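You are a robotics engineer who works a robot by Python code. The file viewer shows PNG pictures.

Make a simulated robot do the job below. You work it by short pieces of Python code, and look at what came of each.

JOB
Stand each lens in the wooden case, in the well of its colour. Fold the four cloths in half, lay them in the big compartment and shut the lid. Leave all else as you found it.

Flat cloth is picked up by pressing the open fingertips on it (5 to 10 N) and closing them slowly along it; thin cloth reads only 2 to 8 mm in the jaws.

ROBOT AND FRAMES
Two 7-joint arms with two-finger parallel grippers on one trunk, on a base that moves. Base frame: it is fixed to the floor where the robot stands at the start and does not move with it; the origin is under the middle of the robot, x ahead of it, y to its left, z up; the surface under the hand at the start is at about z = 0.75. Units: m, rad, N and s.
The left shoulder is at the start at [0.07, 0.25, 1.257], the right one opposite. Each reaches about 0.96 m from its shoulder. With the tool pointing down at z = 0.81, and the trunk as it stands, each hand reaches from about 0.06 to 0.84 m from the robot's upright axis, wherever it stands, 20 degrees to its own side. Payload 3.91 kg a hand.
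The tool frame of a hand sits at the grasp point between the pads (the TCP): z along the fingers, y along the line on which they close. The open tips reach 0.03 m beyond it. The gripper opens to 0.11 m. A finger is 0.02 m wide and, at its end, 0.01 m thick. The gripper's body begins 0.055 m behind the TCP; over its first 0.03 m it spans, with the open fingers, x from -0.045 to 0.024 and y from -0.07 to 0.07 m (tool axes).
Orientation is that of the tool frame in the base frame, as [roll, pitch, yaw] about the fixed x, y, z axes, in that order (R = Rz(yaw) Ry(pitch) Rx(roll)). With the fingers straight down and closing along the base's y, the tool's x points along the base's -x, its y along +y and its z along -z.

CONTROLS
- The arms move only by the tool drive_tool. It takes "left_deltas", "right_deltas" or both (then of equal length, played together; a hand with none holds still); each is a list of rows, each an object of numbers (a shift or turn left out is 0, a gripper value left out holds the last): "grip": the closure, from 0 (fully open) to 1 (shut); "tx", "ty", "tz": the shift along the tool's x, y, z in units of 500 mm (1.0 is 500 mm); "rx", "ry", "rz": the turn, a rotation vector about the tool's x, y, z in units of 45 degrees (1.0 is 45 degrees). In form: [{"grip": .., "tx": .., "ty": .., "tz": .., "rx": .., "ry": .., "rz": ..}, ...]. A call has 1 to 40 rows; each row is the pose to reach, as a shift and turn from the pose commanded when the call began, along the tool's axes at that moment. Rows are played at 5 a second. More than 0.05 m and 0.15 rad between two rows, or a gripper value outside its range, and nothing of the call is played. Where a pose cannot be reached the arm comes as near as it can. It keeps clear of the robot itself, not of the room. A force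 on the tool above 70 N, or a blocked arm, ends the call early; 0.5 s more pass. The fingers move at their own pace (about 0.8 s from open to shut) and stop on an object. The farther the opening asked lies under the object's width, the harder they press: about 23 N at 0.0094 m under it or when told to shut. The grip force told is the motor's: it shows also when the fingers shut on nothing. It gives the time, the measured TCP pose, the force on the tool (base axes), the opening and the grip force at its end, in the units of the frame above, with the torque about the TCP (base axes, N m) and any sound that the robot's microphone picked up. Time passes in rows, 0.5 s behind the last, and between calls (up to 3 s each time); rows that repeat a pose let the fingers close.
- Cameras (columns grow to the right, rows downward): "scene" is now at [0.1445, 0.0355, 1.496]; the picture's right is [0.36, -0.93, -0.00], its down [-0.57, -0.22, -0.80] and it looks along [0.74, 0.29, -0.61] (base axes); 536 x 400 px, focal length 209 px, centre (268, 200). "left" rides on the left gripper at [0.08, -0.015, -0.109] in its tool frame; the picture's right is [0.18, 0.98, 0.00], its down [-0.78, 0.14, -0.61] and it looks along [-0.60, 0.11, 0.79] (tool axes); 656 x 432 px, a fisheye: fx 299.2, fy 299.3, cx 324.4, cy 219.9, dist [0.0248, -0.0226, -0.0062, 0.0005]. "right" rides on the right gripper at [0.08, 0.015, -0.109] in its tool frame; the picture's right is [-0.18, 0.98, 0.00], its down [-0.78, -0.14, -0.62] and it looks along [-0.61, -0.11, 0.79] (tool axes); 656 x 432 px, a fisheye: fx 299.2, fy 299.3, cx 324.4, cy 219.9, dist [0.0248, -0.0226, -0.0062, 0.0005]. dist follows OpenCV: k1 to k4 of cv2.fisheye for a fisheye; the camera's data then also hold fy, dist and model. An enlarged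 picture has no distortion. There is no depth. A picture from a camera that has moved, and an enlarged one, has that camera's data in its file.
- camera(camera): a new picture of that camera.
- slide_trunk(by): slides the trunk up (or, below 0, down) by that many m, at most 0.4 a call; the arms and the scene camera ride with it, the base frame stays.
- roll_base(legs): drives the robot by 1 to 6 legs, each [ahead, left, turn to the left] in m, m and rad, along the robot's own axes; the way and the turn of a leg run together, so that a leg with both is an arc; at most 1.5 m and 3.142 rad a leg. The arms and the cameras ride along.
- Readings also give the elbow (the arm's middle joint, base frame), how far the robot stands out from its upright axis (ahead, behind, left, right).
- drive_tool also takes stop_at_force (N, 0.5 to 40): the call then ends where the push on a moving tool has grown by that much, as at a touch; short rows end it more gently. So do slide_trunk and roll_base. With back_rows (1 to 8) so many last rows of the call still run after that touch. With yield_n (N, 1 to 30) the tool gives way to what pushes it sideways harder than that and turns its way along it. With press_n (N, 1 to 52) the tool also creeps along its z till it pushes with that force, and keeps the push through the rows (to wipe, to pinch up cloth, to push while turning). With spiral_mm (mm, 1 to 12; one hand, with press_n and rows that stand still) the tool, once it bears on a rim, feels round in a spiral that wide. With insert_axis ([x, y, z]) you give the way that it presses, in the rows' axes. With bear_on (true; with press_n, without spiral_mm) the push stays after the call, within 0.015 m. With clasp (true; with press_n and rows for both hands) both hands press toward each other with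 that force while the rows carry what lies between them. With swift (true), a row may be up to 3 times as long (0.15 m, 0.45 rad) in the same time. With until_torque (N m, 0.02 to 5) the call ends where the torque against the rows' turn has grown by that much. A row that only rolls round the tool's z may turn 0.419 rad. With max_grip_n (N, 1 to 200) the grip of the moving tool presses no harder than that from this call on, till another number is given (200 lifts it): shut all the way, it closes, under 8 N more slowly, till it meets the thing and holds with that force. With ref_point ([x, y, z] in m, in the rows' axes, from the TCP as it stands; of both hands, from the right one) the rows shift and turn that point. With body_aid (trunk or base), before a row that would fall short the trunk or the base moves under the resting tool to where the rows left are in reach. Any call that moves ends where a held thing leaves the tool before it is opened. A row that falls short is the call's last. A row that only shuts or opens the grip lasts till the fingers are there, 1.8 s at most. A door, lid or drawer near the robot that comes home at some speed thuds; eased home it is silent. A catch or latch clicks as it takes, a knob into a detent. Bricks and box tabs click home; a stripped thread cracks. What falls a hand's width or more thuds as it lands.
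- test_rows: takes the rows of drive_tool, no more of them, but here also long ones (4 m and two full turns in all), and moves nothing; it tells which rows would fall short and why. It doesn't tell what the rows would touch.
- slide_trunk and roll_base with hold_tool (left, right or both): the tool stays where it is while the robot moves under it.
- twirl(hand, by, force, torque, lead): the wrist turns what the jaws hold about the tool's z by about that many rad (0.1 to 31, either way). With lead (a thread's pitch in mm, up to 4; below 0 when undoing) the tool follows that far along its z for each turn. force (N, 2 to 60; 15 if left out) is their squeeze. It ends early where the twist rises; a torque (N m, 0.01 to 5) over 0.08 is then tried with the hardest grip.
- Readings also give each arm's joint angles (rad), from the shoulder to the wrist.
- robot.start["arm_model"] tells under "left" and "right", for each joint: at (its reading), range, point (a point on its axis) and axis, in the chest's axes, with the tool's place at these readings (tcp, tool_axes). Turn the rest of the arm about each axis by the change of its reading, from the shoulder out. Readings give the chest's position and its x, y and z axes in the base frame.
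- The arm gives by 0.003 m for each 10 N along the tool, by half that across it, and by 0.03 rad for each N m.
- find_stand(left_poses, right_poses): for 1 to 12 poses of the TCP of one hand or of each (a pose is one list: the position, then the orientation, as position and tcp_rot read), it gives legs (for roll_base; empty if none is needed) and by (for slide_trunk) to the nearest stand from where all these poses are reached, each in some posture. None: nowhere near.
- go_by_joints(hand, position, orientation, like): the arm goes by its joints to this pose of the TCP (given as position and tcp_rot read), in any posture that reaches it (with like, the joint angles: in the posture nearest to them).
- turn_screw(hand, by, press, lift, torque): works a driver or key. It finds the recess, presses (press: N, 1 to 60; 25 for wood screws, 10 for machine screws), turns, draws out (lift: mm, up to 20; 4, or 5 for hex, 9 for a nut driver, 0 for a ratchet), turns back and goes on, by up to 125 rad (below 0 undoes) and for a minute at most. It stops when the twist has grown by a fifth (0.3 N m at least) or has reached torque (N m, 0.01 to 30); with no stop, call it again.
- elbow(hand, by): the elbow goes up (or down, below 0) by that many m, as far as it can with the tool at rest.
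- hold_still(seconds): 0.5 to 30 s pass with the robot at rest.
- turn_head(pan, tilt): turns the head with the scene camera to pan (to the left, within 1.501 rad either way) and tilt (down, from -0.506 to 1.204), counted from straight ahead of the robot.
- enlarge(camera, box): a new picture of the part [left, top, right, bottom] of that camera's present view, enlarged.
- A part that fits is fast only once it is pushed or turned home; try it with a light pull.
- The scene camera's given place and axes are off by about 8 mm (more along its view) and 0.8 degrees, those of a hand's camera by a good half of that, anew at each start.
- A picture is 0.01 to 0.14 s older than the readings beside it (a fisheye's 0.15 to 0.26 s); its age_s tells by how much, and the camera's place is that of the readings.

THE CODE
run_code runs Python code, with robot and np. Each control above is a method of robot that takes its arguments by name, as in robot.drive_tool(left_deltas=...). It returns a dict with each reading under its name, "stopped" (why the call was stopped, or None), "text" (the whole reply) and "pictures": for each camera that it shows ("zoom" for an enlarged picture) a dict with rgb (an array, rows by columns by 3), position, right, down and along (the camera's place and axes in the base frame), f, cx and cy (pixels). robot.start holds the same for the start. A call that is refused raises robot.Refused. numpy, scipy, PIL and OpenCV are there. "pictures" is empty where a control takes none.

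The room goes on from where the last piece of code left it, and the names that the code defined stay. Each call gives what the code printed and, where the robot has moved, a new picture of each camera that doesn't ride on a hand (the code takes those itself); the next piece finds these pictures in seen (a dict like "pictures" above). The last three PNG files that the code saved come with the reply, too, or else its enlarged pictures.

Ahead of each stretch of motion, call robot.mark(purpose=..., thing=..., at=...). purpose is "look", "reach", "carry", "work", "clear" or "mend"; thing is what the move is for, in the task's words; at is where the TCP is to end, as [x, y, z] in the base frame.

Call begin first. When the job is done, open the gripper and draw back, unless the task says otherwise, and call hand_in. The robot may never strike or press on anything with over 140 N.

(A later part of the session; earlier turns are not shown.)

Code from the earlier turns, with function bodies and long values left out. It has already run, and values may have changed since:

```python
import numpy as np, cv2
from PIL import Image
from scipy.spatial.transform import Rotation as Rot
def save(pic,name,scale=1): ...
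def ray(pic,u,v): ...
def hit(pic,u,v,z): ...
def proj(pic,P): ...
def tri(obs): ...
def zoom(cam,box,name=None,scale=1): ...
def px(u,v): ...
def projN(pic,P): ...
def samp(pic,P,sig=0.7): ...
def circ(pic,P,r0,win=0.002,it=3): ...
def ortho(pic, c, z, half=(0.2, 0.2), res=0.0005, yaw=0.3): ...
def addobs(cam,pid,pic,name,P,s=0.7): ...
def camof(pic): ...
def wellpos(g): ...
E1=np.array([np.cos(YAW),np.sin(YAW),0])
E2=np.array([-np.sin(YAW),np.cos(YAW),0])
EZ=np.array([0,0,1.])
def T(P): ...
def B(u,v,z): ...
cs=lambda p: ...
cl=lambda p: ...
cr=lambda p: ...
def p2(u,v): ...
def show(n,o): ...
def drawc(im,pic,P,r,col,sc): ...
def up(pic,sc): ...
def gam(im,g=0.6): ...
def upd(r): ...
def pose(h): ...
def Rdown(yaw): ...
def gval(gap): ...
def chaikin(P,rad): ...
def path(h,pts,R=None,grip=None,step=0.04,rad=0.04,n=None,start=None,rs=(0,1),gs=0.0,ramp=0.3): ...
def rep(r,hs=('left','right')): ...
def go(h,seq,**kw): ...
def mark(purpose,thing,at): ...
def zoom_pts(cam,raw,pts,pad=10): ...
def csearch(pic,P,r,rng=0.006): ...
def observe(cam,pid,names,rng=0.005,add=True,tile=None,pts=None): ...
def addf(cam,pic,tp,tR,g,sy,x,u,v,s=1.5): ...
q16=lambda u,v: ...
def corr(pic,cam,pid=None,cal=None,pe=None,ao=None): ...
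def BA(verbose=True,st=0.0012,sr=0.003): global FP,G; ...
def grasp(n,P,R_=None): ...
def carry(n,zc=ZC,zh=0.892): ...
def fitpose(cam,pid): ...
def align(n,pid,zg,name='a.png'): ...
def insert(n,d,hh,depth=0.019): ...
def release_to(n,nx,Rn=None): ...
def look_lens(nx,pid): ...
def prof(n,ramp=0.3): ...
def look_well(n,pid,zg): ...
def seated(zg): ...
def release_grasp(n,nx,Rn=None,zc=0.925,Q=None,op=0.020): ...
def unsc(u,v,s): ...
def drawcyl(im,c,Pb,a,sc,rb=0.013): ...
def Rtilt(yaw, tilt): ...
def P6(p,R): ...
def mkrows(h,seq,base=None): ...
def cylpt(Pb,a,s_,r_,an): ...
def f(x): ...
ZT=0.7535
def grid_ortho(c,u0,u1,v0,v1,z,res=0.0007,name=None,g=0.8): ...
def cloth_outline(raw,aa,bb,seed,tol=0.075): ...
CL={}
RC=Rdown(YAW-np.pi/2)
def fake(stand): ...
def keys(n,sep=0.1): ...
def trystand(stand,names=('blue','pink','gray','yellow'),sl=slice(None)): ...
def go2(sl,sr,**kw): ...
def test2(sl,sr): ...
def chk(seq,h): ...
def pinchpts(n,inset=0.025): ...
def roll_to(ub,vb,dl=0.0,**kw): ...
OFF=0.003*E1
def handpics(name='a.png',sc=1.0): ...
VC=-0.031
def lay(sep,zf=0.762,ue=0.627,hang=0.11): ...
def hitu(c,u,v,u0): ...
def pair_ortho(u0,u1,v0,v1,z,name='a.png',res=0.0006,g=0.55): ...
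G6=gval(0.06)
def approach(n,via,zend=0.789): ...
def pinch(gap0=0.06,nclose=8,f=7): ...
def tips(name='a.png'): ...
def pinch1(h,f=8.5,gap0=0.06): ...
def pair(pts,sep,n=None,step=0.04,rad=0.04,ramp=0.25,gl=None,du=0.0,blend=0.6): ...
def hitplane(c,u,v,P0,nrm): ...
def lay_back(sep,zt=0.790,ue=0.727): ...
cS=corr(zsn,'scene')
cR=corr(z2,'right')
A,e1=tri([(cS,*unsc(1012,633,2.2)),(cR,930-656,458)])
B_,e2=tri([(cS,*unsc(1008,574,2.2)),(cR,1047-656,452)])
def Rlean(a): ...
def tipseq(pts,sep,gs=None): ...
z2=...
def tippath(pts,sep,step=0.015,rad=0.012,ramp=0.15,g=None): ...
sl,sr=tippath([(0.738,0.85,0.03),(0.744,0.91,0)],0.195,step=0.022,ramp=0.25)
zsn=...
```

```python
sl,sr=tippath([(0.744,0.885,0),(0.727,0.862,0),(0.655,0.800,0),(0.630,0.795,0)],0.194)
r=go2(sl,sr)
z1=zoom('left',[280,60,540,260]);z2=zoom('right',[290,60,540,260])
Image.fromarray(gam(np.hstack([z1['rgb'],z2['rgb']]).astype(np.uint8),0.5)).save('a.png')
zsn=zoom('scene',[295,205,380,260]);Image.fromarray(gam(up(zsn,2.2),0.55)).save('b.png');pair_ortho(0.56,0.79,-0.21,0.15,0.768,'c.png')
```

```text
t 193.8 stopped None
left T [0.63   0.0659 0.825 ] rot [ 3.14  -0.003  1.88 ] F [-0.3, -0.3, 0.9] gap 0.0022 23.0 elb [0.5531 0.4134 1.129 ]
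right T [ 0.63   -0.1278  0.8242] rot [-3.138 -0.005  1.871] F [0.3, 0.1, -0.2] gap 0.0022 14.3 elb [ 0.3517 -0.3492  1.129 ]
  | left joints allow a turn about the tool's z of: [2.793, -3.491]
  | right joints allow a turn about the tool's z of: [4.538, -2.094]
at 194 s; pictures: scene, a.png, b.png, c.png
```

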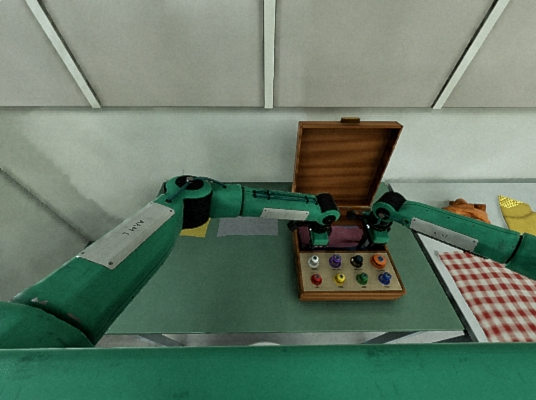

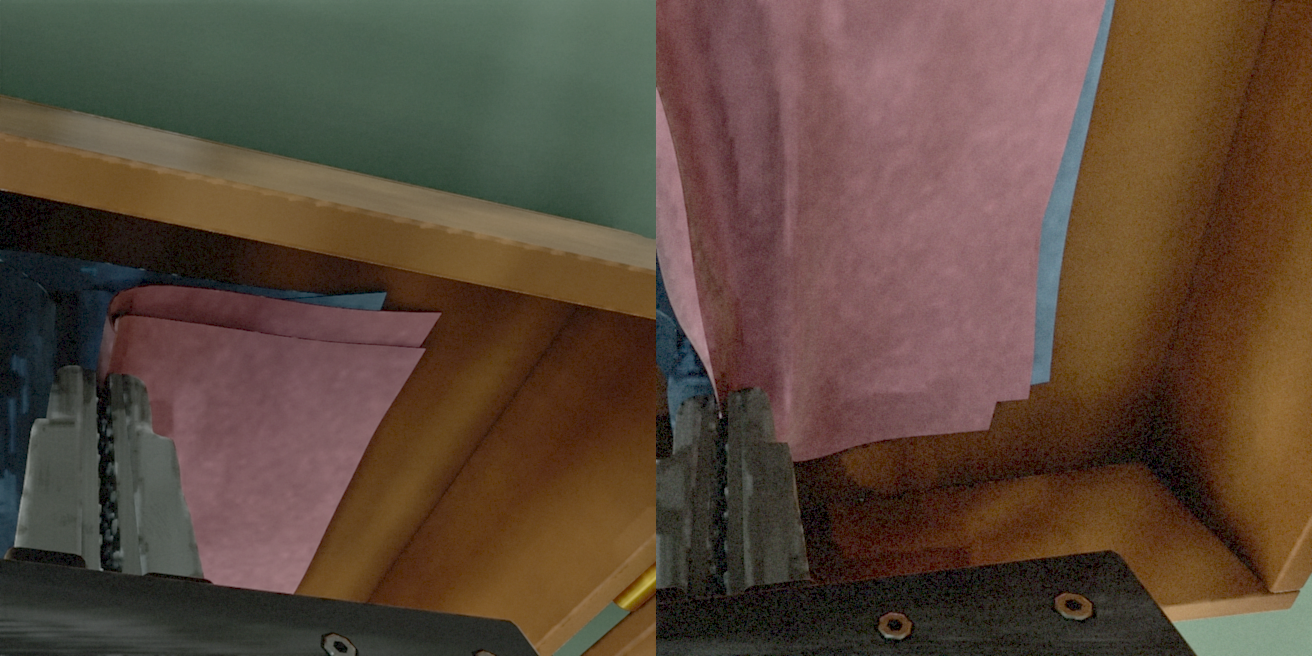

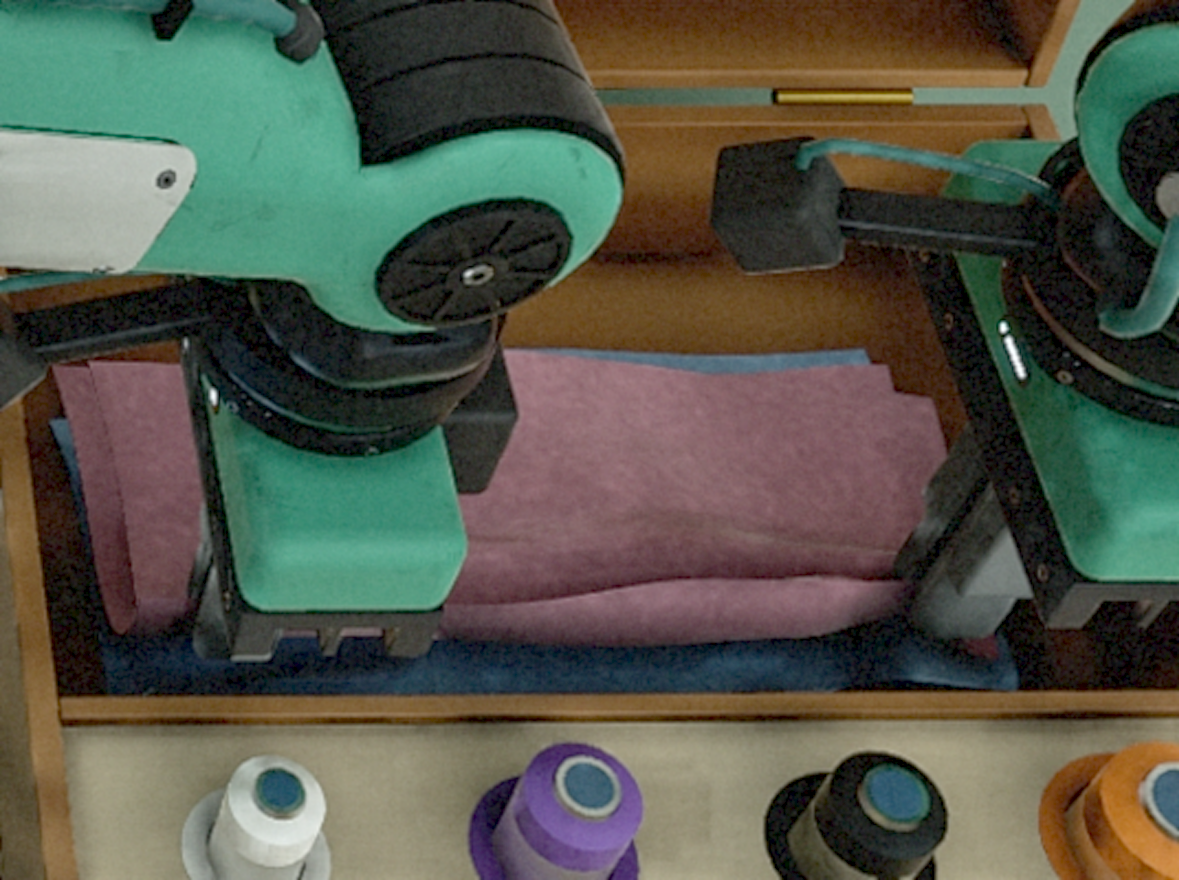

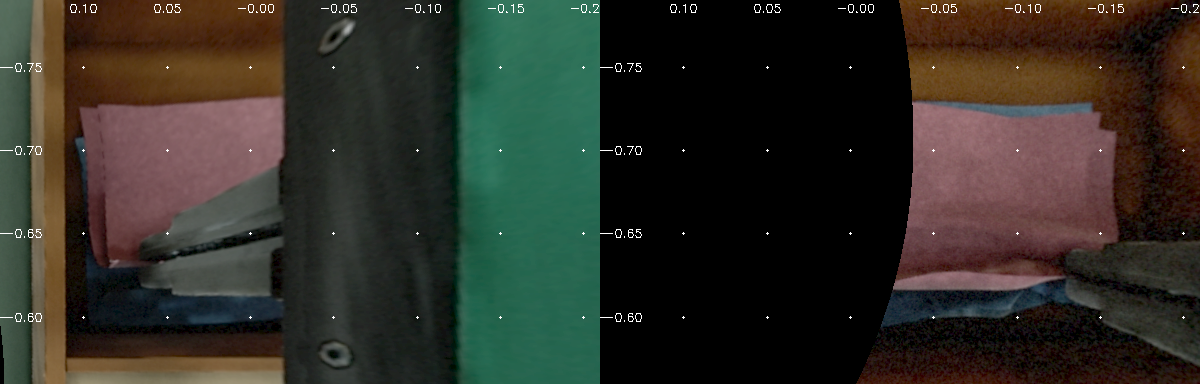

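```python
def let_go(name,gap=0.024):
    (pl,Rl),(pr,Rr)=pose('left'),pose('right');g1=gval(gap)
    sl,sr=pair([(pl+pr)/2*[1,1,0]+0.935*EZ],0.194,n=6,gl=g1)
    mark('clear',name,sr[-1][0])
    r=go2([(pl,Rl,g1)]*3+sl,[(pr,Rr,g1)]*3+sr)
    z1=zoom('left',[230,20,450,190]);z2=zoom('right',[250,10,470,190])
    Image.fromarray(gam(np.hstack([z1['rgb'],z2['rgb']]).astype(np.uint8),0.5)).save('a.png')
    zsn=zoom('scene',[295,205,380,260]);Image.fromarray(gam(up(zsn,2.2),0.55)).save('b.png')
let_go('pink cloth')
```

```text
t 196.2 stopped None
left T [0.6304 0.0667 0.9346] rot [-3.141  0.004  1.869] F [-0.3, -0.3, 0.4] gap 0.0242 0.1 elb [0.571  0.431  1.1871]
right T [ 0.6293 -0.1277  0.9357] rot [3.136 0.002 1.871] F [0.3, 0.1, 0.0] gap 0.0242 0.1 elb [ 0.3439 -0.3645  1.1679]
  | left joints allow a turn about the tool's z of: [2.793, -3.142]
  | right joints allow a turn about the tool's z of: [3.84, -2.094]
at 196 s; pictures: scene, a.png, b.png
```

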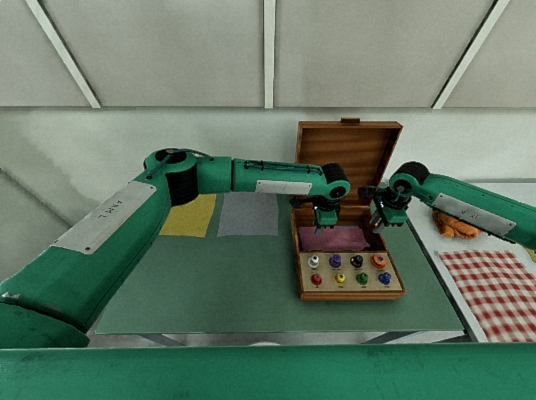

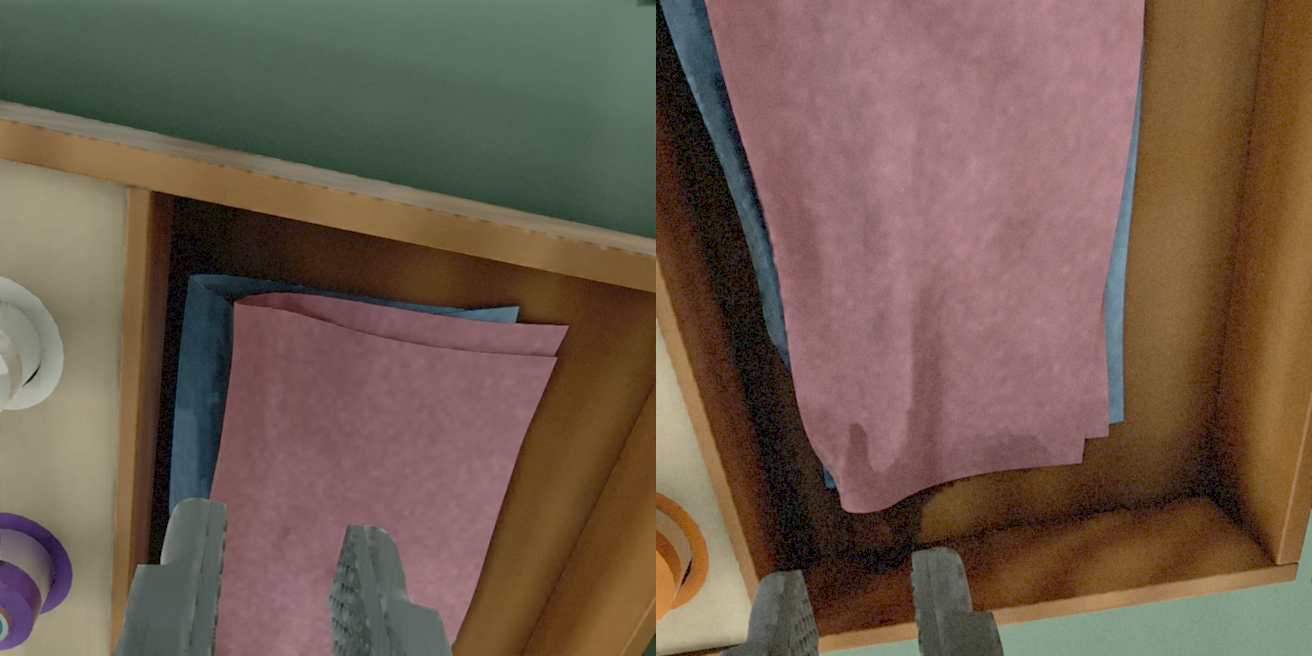

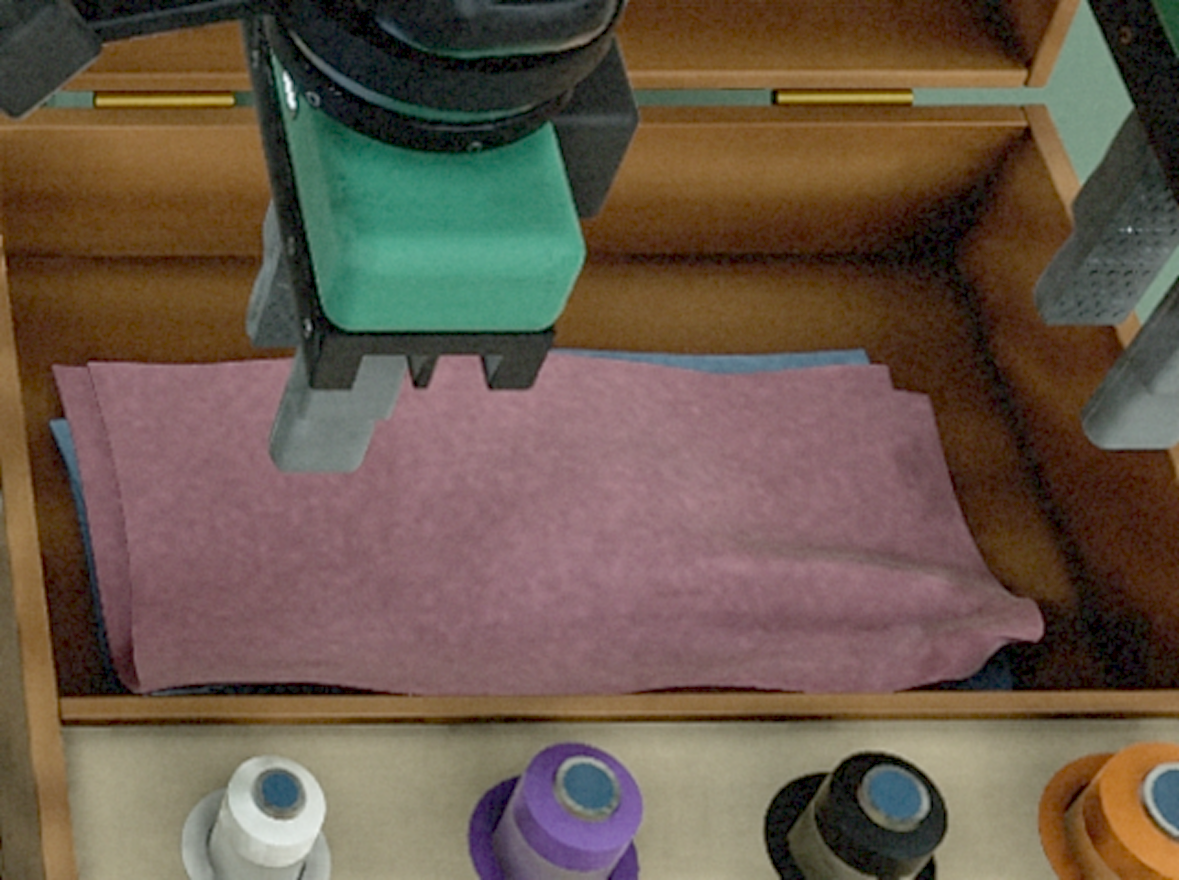

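```python
def trystand2(stand,n):
    f=fake(stand);cu,cv_=CL[n]['c']
    K=[(0.68,cv_,0.93),(cu,cv_,0.85),(cu,cv_,0.783),(cu,cv_,0.9),(cu-0.03,cv_,0.95),(0.66,cv_,1.0)]
    Ls_=[(*f(B(u,v+0.097,z),RC),None) for u,v,z in K];Rs_=[(*f(B(u,v-0.097,z),RC),None) for u,v,z in K]
    t=robot.test_rows(left_deltas=mkrows('left',Ls_),right_deltas=mkrows('right',Rs_))['text']
    print(stand,n,t.replace('(1 is at the shoulder)','').replace('with body_aid the robot looks for a place from which the rows are in reach','')[:300])
for st_ in[(0.05,0.38,0,0),(0.07,0.38,0,0),(0.09,0.38,0,0)]: trystand2(st_,'gray')
for st_ in[(0.11,0.38,0.2,0),(0.12,0.38,0.12,0),(0.11,0.34,0.25,0)]: trystand2(st_,'yellow')
```

```text
(0.05, 0.38, 0, 0) gray left hand would fall short: row 3 (row 3: joint 4 at its end ; short by 0.039 m and 0.0 rad; another posture of the arm reaches the last pose; )
(0.07, 0.38, 0, 0) gray every row is in reach
(0.09, 0.38, 0, 0) gray every row is in reach
(0.11, 0.38, 0.2, 0) yellow every row is in reach
(0.12, 0.38, 0.12, 0) yellow every row is in reach
(0.11, 0.34, 0.25, 0) yellow every row is in reach
at 196 s; pictures: scene
```

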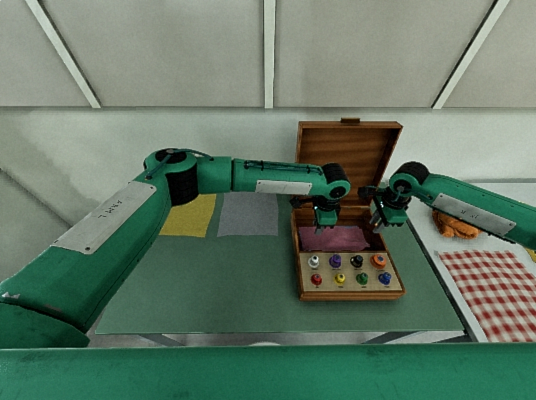

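```python
PL,PR=pinchpts('gray',0.028);mG=(PL+PR)/2+OFF
mark('reach','grey cloth',PR+0.788*EZ)
r=roll_to(0.08,0.38)
sl,sr=pair([B(0.63,0.27,0.935),B(0.68,T(mG)[1],0.9),B(0.755,T(mG)[1],0.845)],0.195,step=0.04,rad=0.05,gl=G6)
if test2(sl,sr):
    r=go2(sl,sr);print(r['right_joint angles'])
    zsn=zoom('scene',[240,130,420,290],'b.png',1.8);pair_ortho(0.66,0.98,0.12,0.47,ZT+0.001,'a.png',g=0.8)
```

```text
t 198.1 stopped None
left T [0.5976 0.1984 0.9342] rot [3.141 0.003 1.862] F [-0.5, -0.2, 0.1] gap 0.0242 0.1 elb [0.5409 0.5628 1.1868]
right T [0.5956 0.0046 0.9353] rot [3.138 0.002 1.864] F [-0.2, -0.2, -0.3] gap 0.0242 0.1 elb [ 0.3094 -0.2299  1.1681]
base [0.0779 0.378  0.    ] -0.004617367649203286
every row is in reach
t 201.0 stopped None
left T [0.755  0.402  0.8445] rot [-3.14  -0.002  1.871] F [-0.2, -0.3, 0.3] gap 0.0601 0.0 elb [0.5337 0.6805 1.1511]
right T [0.755  0.2066 0.8448] rot [3.138 0.    1.873] F [-0.2, 0.0, -0.1] gap 0.0601 0.0 elb [ 0.4757 -0.0369  1.0929]
  | left joints allow a turn about the tool's z of: [2.269, -3.665]
  | right joints allow a turn about the tool's z of: [4.189, -2.269]
[1.1, 0.459, -1.351, 1.265, -1.977, 1.44, -0.789]
at 201 s; pictures: scene, b.png, a.png
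```

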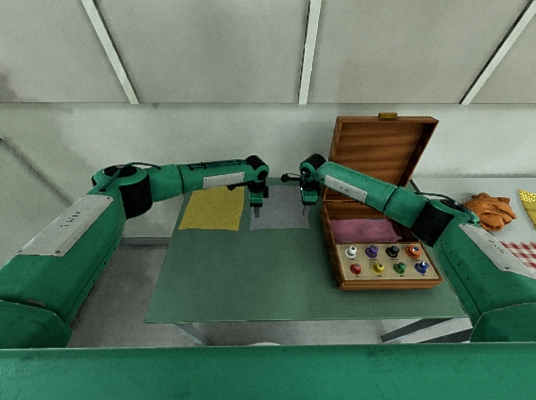

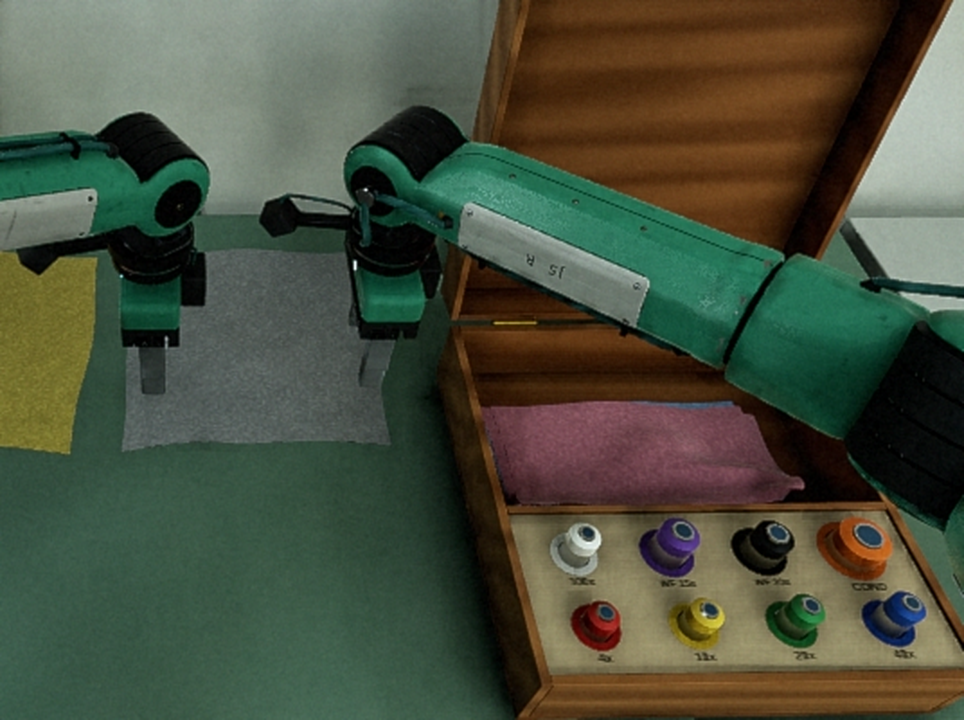

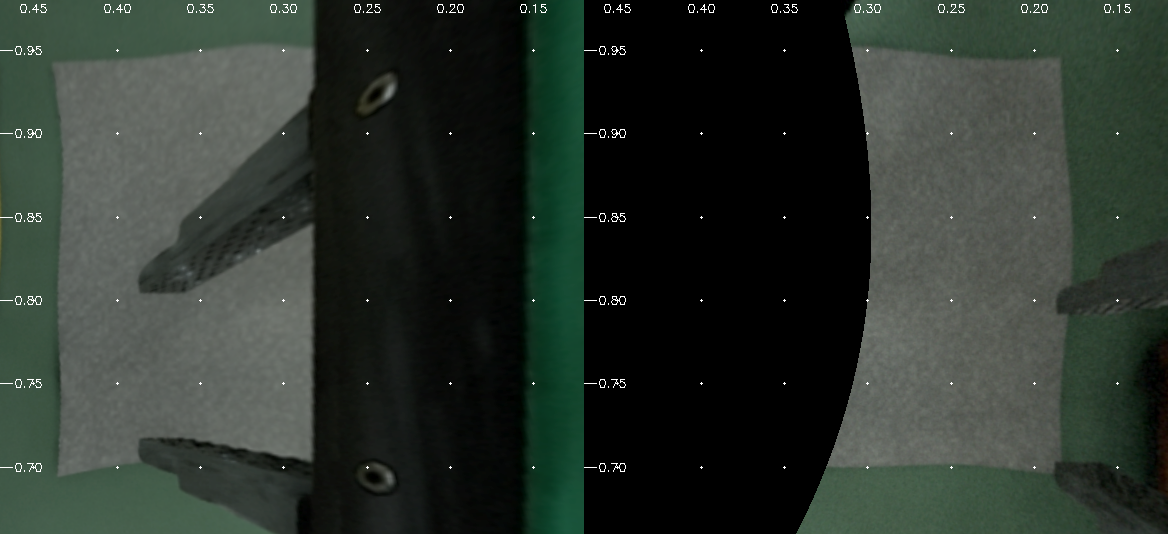

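```python
tl=B(0.814,0.403,0.795);tr=B(0.816,0.209,0.788)
sl=path('left',[tl+0.03*EZ,tl],RC,G6,n=8,rad=0.025);sr=path('right',[tr+0.03*EZ,tr],RC,G6,n=8,rad=0.025)
if test2(sl,sr):
    r=go2(sl,sr)
    zsn=zoom('scene',[260,140,380,250],'b.png',1.8)
    w=T(pose('right')[0]+0.19*EZ);e=T(r['right_elbow']);d=(e-w)[:2];d/=np.linalg.norm(d);q=np.array([0.809,0.128])-w[:2];print('clear',abs(q[0]*d[1]-q[1]*d[0]))
    if r['stopped'] is None:
        mark('work','grey cloth',tr)
        r=pinch1('right',7.5);tips();pair_ortho(0.66,0.98,0.12,0.47,ZT+0.001,'c.png',g=0.8)
```

```text
every row is in reach
t 203.1 stopped None
left T [0.8142 0.4016 0.7948] rot [-3.14   0.     1.873] F [-0.5, -0.2, 0.4] gap 0.0601 0.1 elb [0.5268 0.604  1.117 ]
right T [0.8163 0.2089 0.7879] rot [3.14  0.    1.873] F [0.3, 0.0, -0.1] gap 0.0601 0.0 elb [0.4971 0.0381 1.081 ]
  | left joints allow a turn about the tool's z of: [2.094, -3.84]
  | right joints allow a turn about the tool's z of: [4.189, -1.92]
clear 0.0678920323574413
t 211.5 stopped None
right T [0.8151 0.2097 0.7822] rot [-3.136  0.005  1.873] F [-2.8, -1.3, 7.5] gap 0.0084 4.2 elb [0.4981 0.0441 1.079 ]
  | right joints allow a turn about the tool's z of: [4.189, -1.92]
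at 212 s; pictures: scene, b.png, a.png, c.png
```

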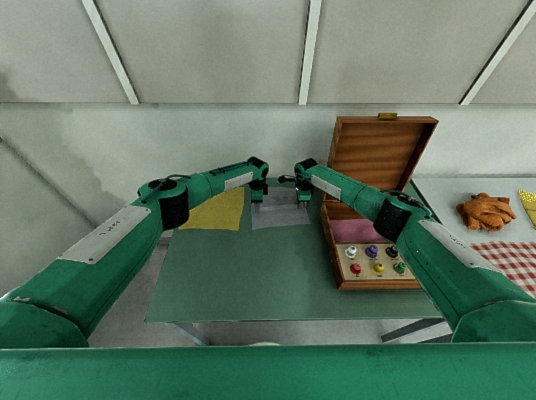

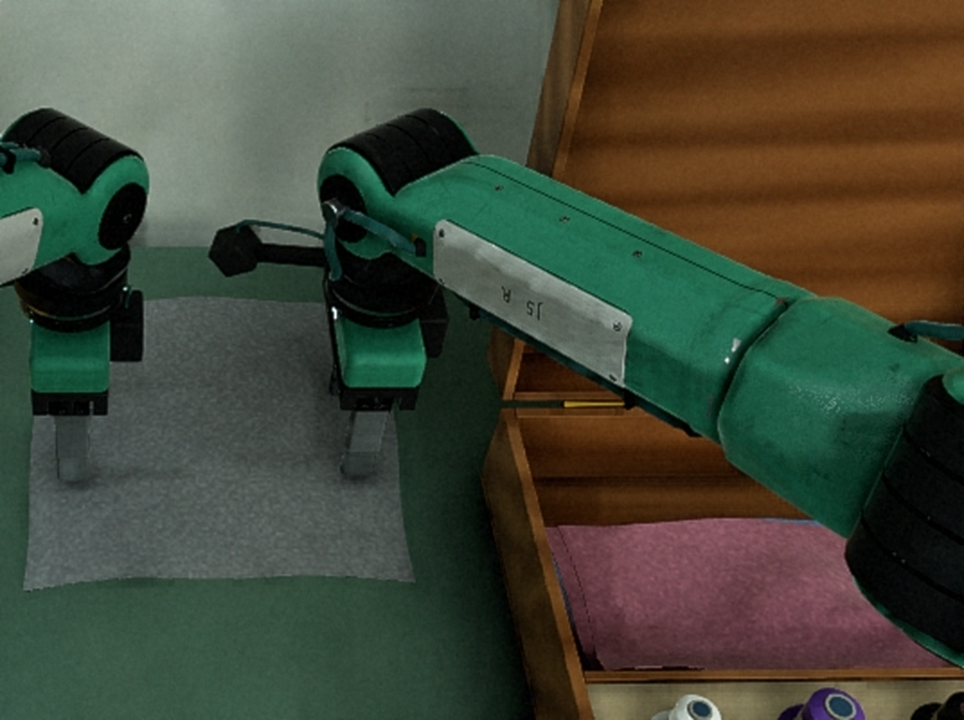

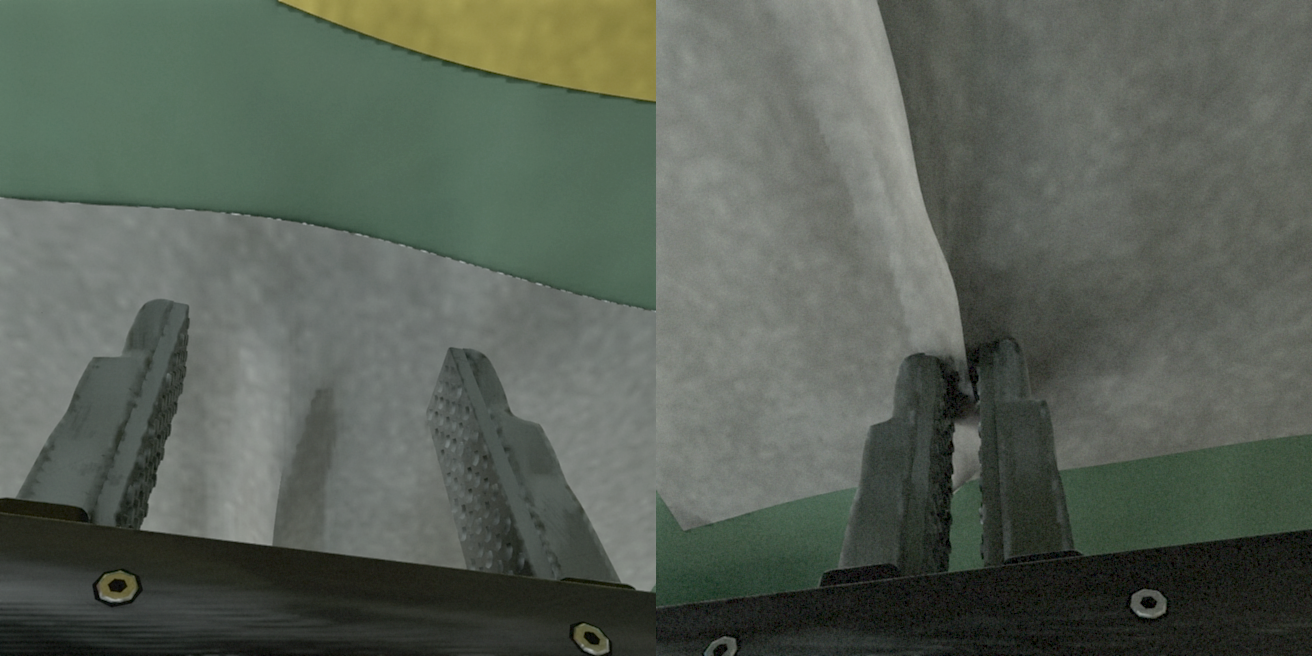

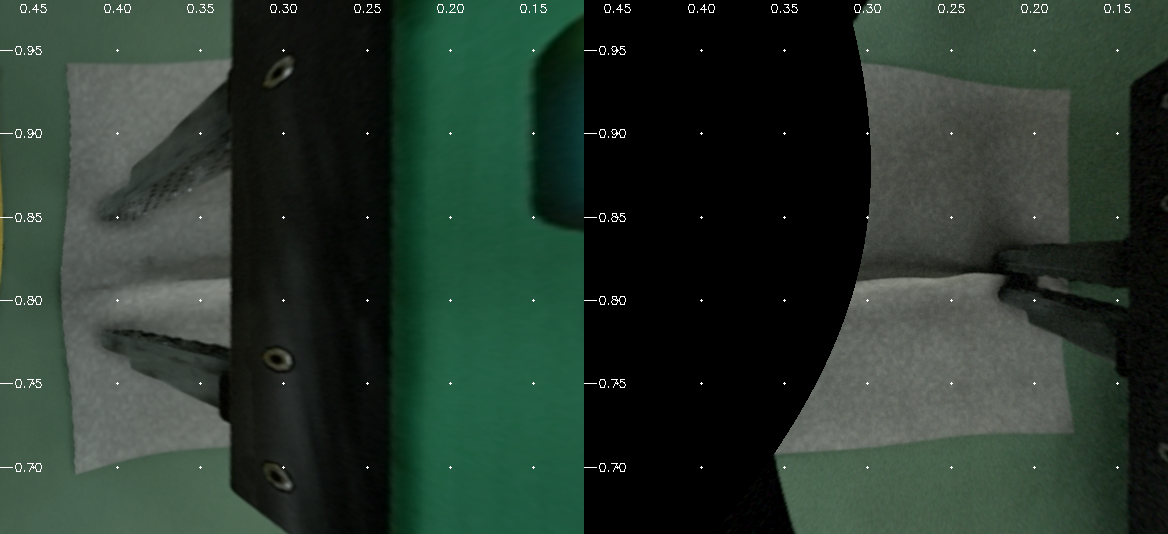

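```python
def raise_right_pinch_left(dl=np.zeros(3)):
    (pl,Rl),(pr,Rr)=pose('left'),pose('right');zr_=[0,0,0.002,0.012,0.022,0.026]
    tl=pl+dl;tl[2]=0.79
    r=go2([(pl+(tl-pl)*a,RC,G6) for a in(0,0,0.2,0.5,0.85,1)],[(pr+z*EZ,RC,1.0) for z in zr_])
    if r['right_finger_gap']>0.0012: return pinch1('left')
r=raise_right_pinch_left(-0.003*E2);tips();pair_ortho(0.66,0.98,0.12,0.47,ZT+0.001,'b.png',g=0.8)
```

```text
t 214.2 stopped None
left T [0.8139 0.3989 0.7897] rot [3.138 0.    1.878] F [-0.4, -0.3, 0.6] gap 0.0601 0.0 elb [0.5252 0.5993 1.1139]
right T [0.8162 0.2093 0.8046] rot [-3.14  -0.002  1.88 ] F [0.1, -0.1, -0.3] gap 0.002 19.9 elb [0.4989 0.0312 1.0881]
  | left joints allow a turn about the tool's z of: [2.094, -3.84]
  | right joints allow a turn about the tool's z of: [4.189, -1.92]
t 218.2 stopped None
left T [0.8137 0.3988 0.7859] rot [-3.141  0.002  1.878] F [-1.6, -0.8, 7.6] gap 0.002 20.1 elb [0.5237 0.5946 1.1111]
  | left joints allow a turn about the tool's z of: [1.92, -3.84]
at 218 s; pictures: scene, a.png, b.png
```

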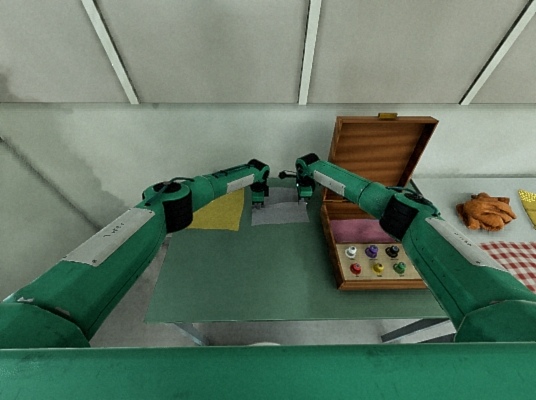

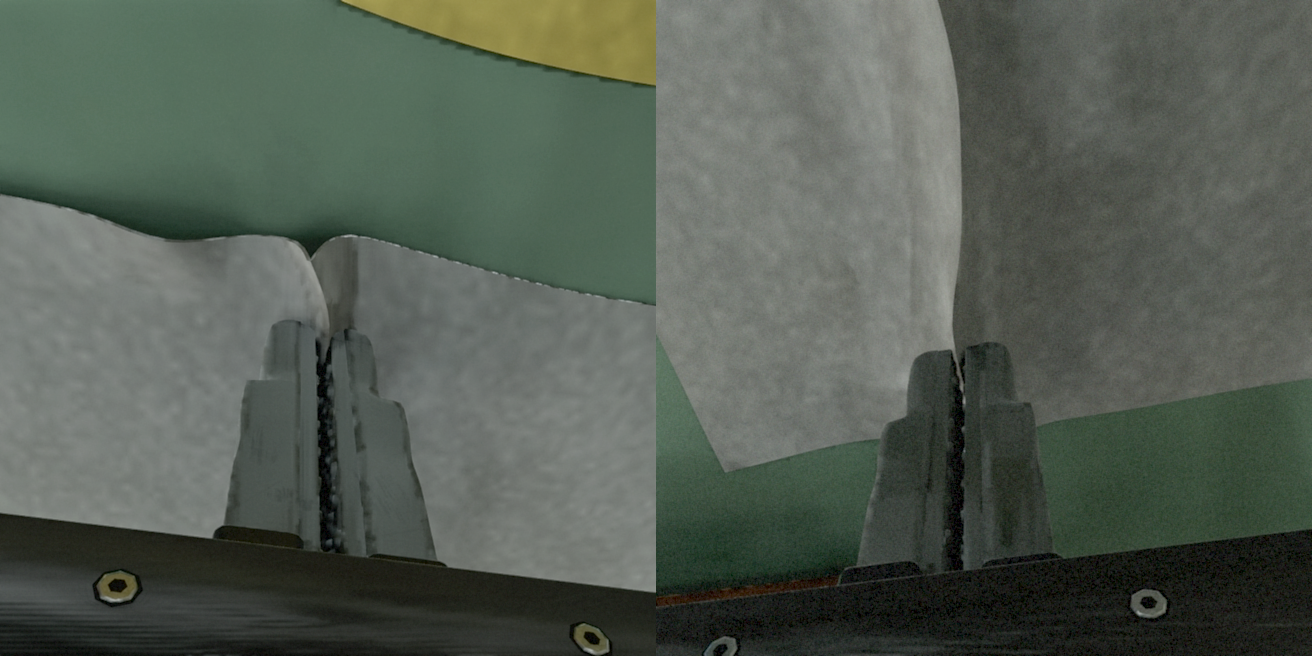

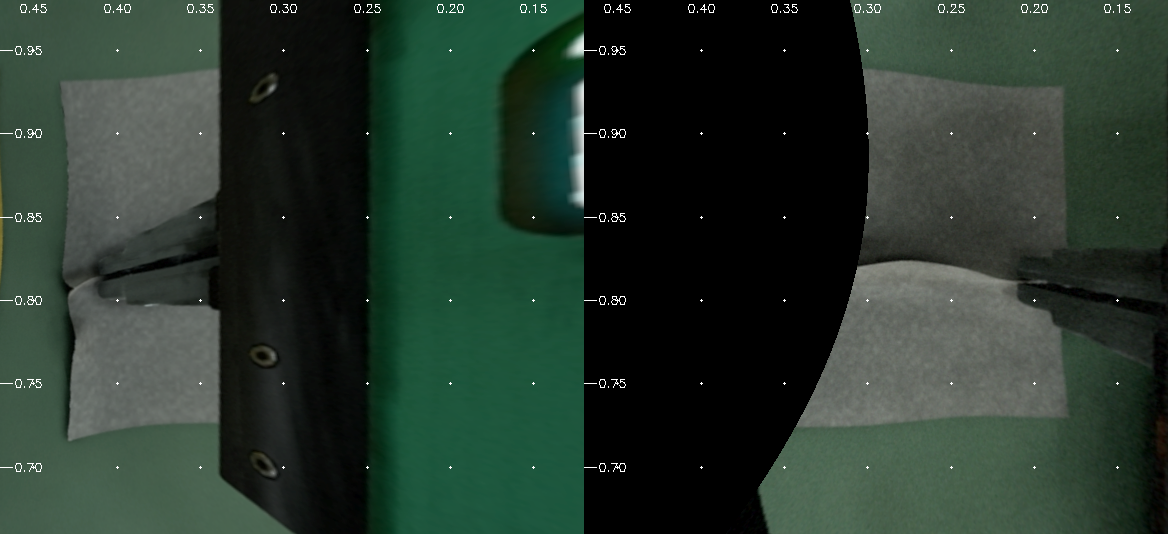

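```python
(pl,Rl),(pr,Rr)=pose('left'),pose('right');m=T((pl+pr)/2)
sl,sr=pair([B(m[0]-0.005,m[1]+0.006,0.92),B(0.625,m[1],1.012)],0.191,step=0.036,rad=0.06,gl=1.0,blend=0.25)
if test2(sl,sr):
    mark('work','grey cloth',sr[-1][0]);r=go2(sl,sr)
    if r['stopped'] is None:
        mark('carry','grey cloth',B(0.731,VC-0.0955,0.815))
        r=roll_to(0.11,0.24)
        sl,sr=pair([B(0.645,VC,1.012),B(0.618,VC,0.975)],0.191,step=0.036,rad=0.04,gl=1.0)
        if test2(sl,sr): r=go2(sl,sr)
        z1=zoom('left',[240,40,420,200]);z2=zoom('right',[230,0,420,200])
        Image.fromarray(gam(np.hstack([z1['rgb'],z2['rgb']]).astype(np.uint8),0.5)).save('a.png')
        zsn=zoom('scene',[295,195,410,275]);Image.fromarray(gam(up(zsn,2.2),0.6)).save('b.png')
```

```text
every row is in reach
t 221.5 stopped None
left T [0.624  0.3991 1.0078] rot [ 3.14  -0.005  1.873] F [-0.4, -0.4, 0.7] gap 0.002 19.6 elb [0.5287 0.7575 1.2259]
right T [0.6238 0.2082 1.0111] rot [ 3.138 -0.002  1.871] F [0.1, -0.1, -0.4] gap 0.002 20.0 elb [ 0.4485 -0.1176  1.1529]
  | left joints allow a turn about the tool's z of: [2.793, -3.142]
  | right joints allow a turn about the tool's z of: [3.491, -2.618]
t 223.4 stopped None
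left T [0.6561 0.2626 1.0068] rot [ 3.14  -0.002  1.875] F [-0.2, -0.5, 0.6] gap 0.002 20.5 elb [0.5586 0.6224 1.2251]
right T [0.6563 0.0712 1.0106] rot [ 3.138 -0.003  1.875] F [0.1, 0.1, -0.4] gap 0.002 20.5 elb [ 0.4821 -0.2537  1.1533]
base [0.1081 0.2397 0.    ] -0.008617367649203289
every row is in reach
t 225.8 stopped None
left T [0.6177 0.0647 0.9755] rot [-3.142 -0.002  1.877] F [-0.4, -0.5, 0.7] gap 0.002 19.7 elb [0.5749 0.434  1.2022]
right T [ 0.618  -0.1257  0.9751] rot [3.14  0.004 1.874] F [0.2, 0.0, -0.3] gap 0.002 20.5 elb [ 0.3386 -0.3712  1.1799]
  | left joints allow a turn about the tool's z of: [2.793, -3.142]
  | right joints allow a turn about the tool's z of: [3.84, -2.094]
at 226 s; pictures: scene, a.png, b.png
```

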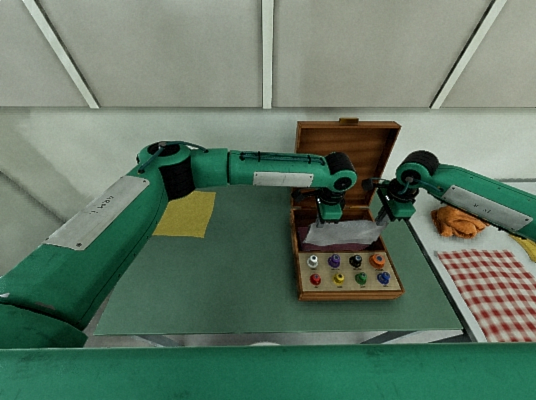

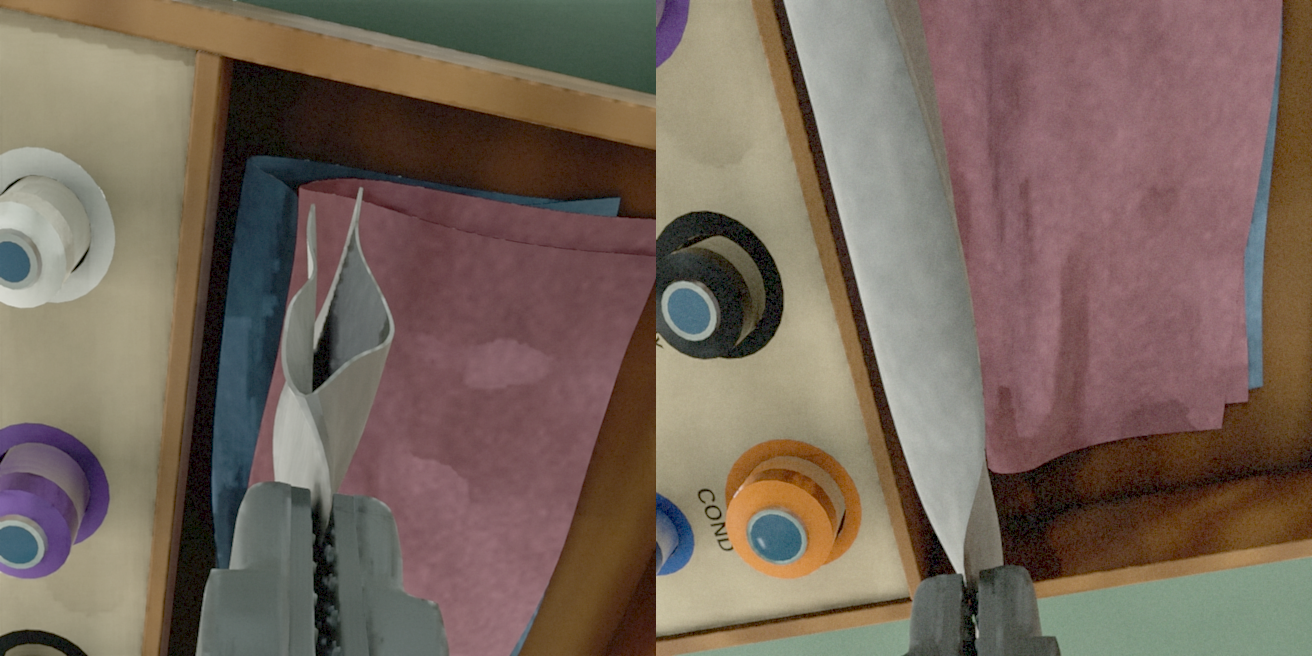

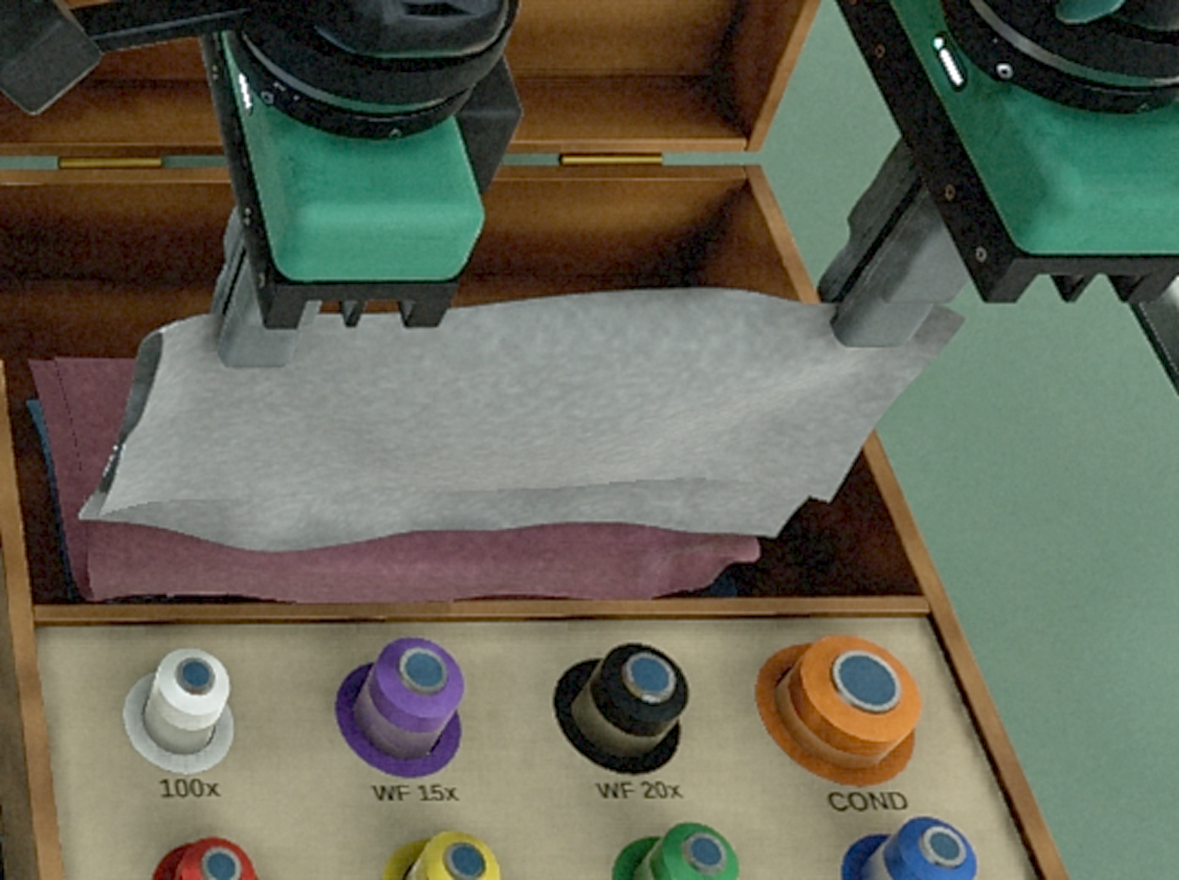

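```python
cS=corr(zsn,'scene');cL=corr(z1,'left');cR=corr(z2,'right')
for nm,o in dict(pinkloopL=[(cS,*unsc(92,590,2.2)),(cL,300,188)],pinkloopR=[(cS,*unsc(758,550,2.2)),(cR,1005-656,470)],farL=[(cS,*unsc(80,516,2.2)),(cL,360,187)],nearL=[(cS,*unsc(100,513,2.2)),(cL,312,205)]).items(): show(nm,o)
for q in[(778,536),(830,501),(280,551),(280,503),(600,523),(600,483)]: print(q,T(hitu(cS,*unsc(*q,2.2),0.618)))
```

```text
pinkloopL [0.6122 0.0915 0.7876] [array([-0.6,  0. ]), array([-0.4,  1.8])]
pinkloopR [ 0.6227 -0.1522  0.7921] [array([0.5, 0. ]), array([ 0.1, -0.9])]
farL [0.6259 0.0986 0.8163] [array([-1.5, -0. ]), array([-1.4,  4.9])]
nearL [0.6136 0.0965 0.8398] [array([-1.6,  0.1]), array([-1.3,  5.6])]
(778, 536) [ 0.618  -0.1504  0.8108]
(830, 501) [ 0.618  -0.1594  0.8349]
(280, 551) [0.618  0.0255 0.804 ]
(280, 503) [0.618  0.0324 0.8376]
(600, 523) [ 0.618  -0.0835  0.8214]
(600, 483) [ 0.618  -0.0748  0.8486]
at 226 s; pictures: none, as the robot has not moved
```

```python
sl,sr=tippath([(0.610,0.922,0),(0.618,0.893,0),(0.702,0.803,0),(0.725,0.790,0)],0.191)
r=go2(sl,sr)
z1=zoom('left',[100,60,360,260]);z2=zoom('right',[120,100,340,270])
Image.fromarray(gam(np.hstack([z1['rgb'],z2['rgb']]).astype(np.uint8),0.5)).save('a.png')
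zsn=zoom('scene',[295,205,380,260]);Image.fromarray(gam(up(zsn,2.2),0.55)).save('b.png');pair_ortho(0.56,0.79,-0.21,0.15,0.785,'c.png')
```

```text
t 230.0 stopped None
left T [0.7256 0.0642 0.82  ] rot [3.138 0.007 1.871] F [-0.2, -0.5, 0.3] gap 0.002 19.3 elb [0.5416 0.3733 1.121 ]
right T [ 0.724  -0.1258  0.8202] rot [-3.138 -0.002  1.875] F [0.1, -0.3, -0.2] gap 0.002 20.2 elb [ 0.411  -0.3037  1.1099]
  | left joints allow a turn about the tool's z of: [2.443, -3.491]
  | right joints allow a turn about the tool's z of: [4.538, -1.92]
at 230 s; pictures: scene, a.png, b.png, c.png
```

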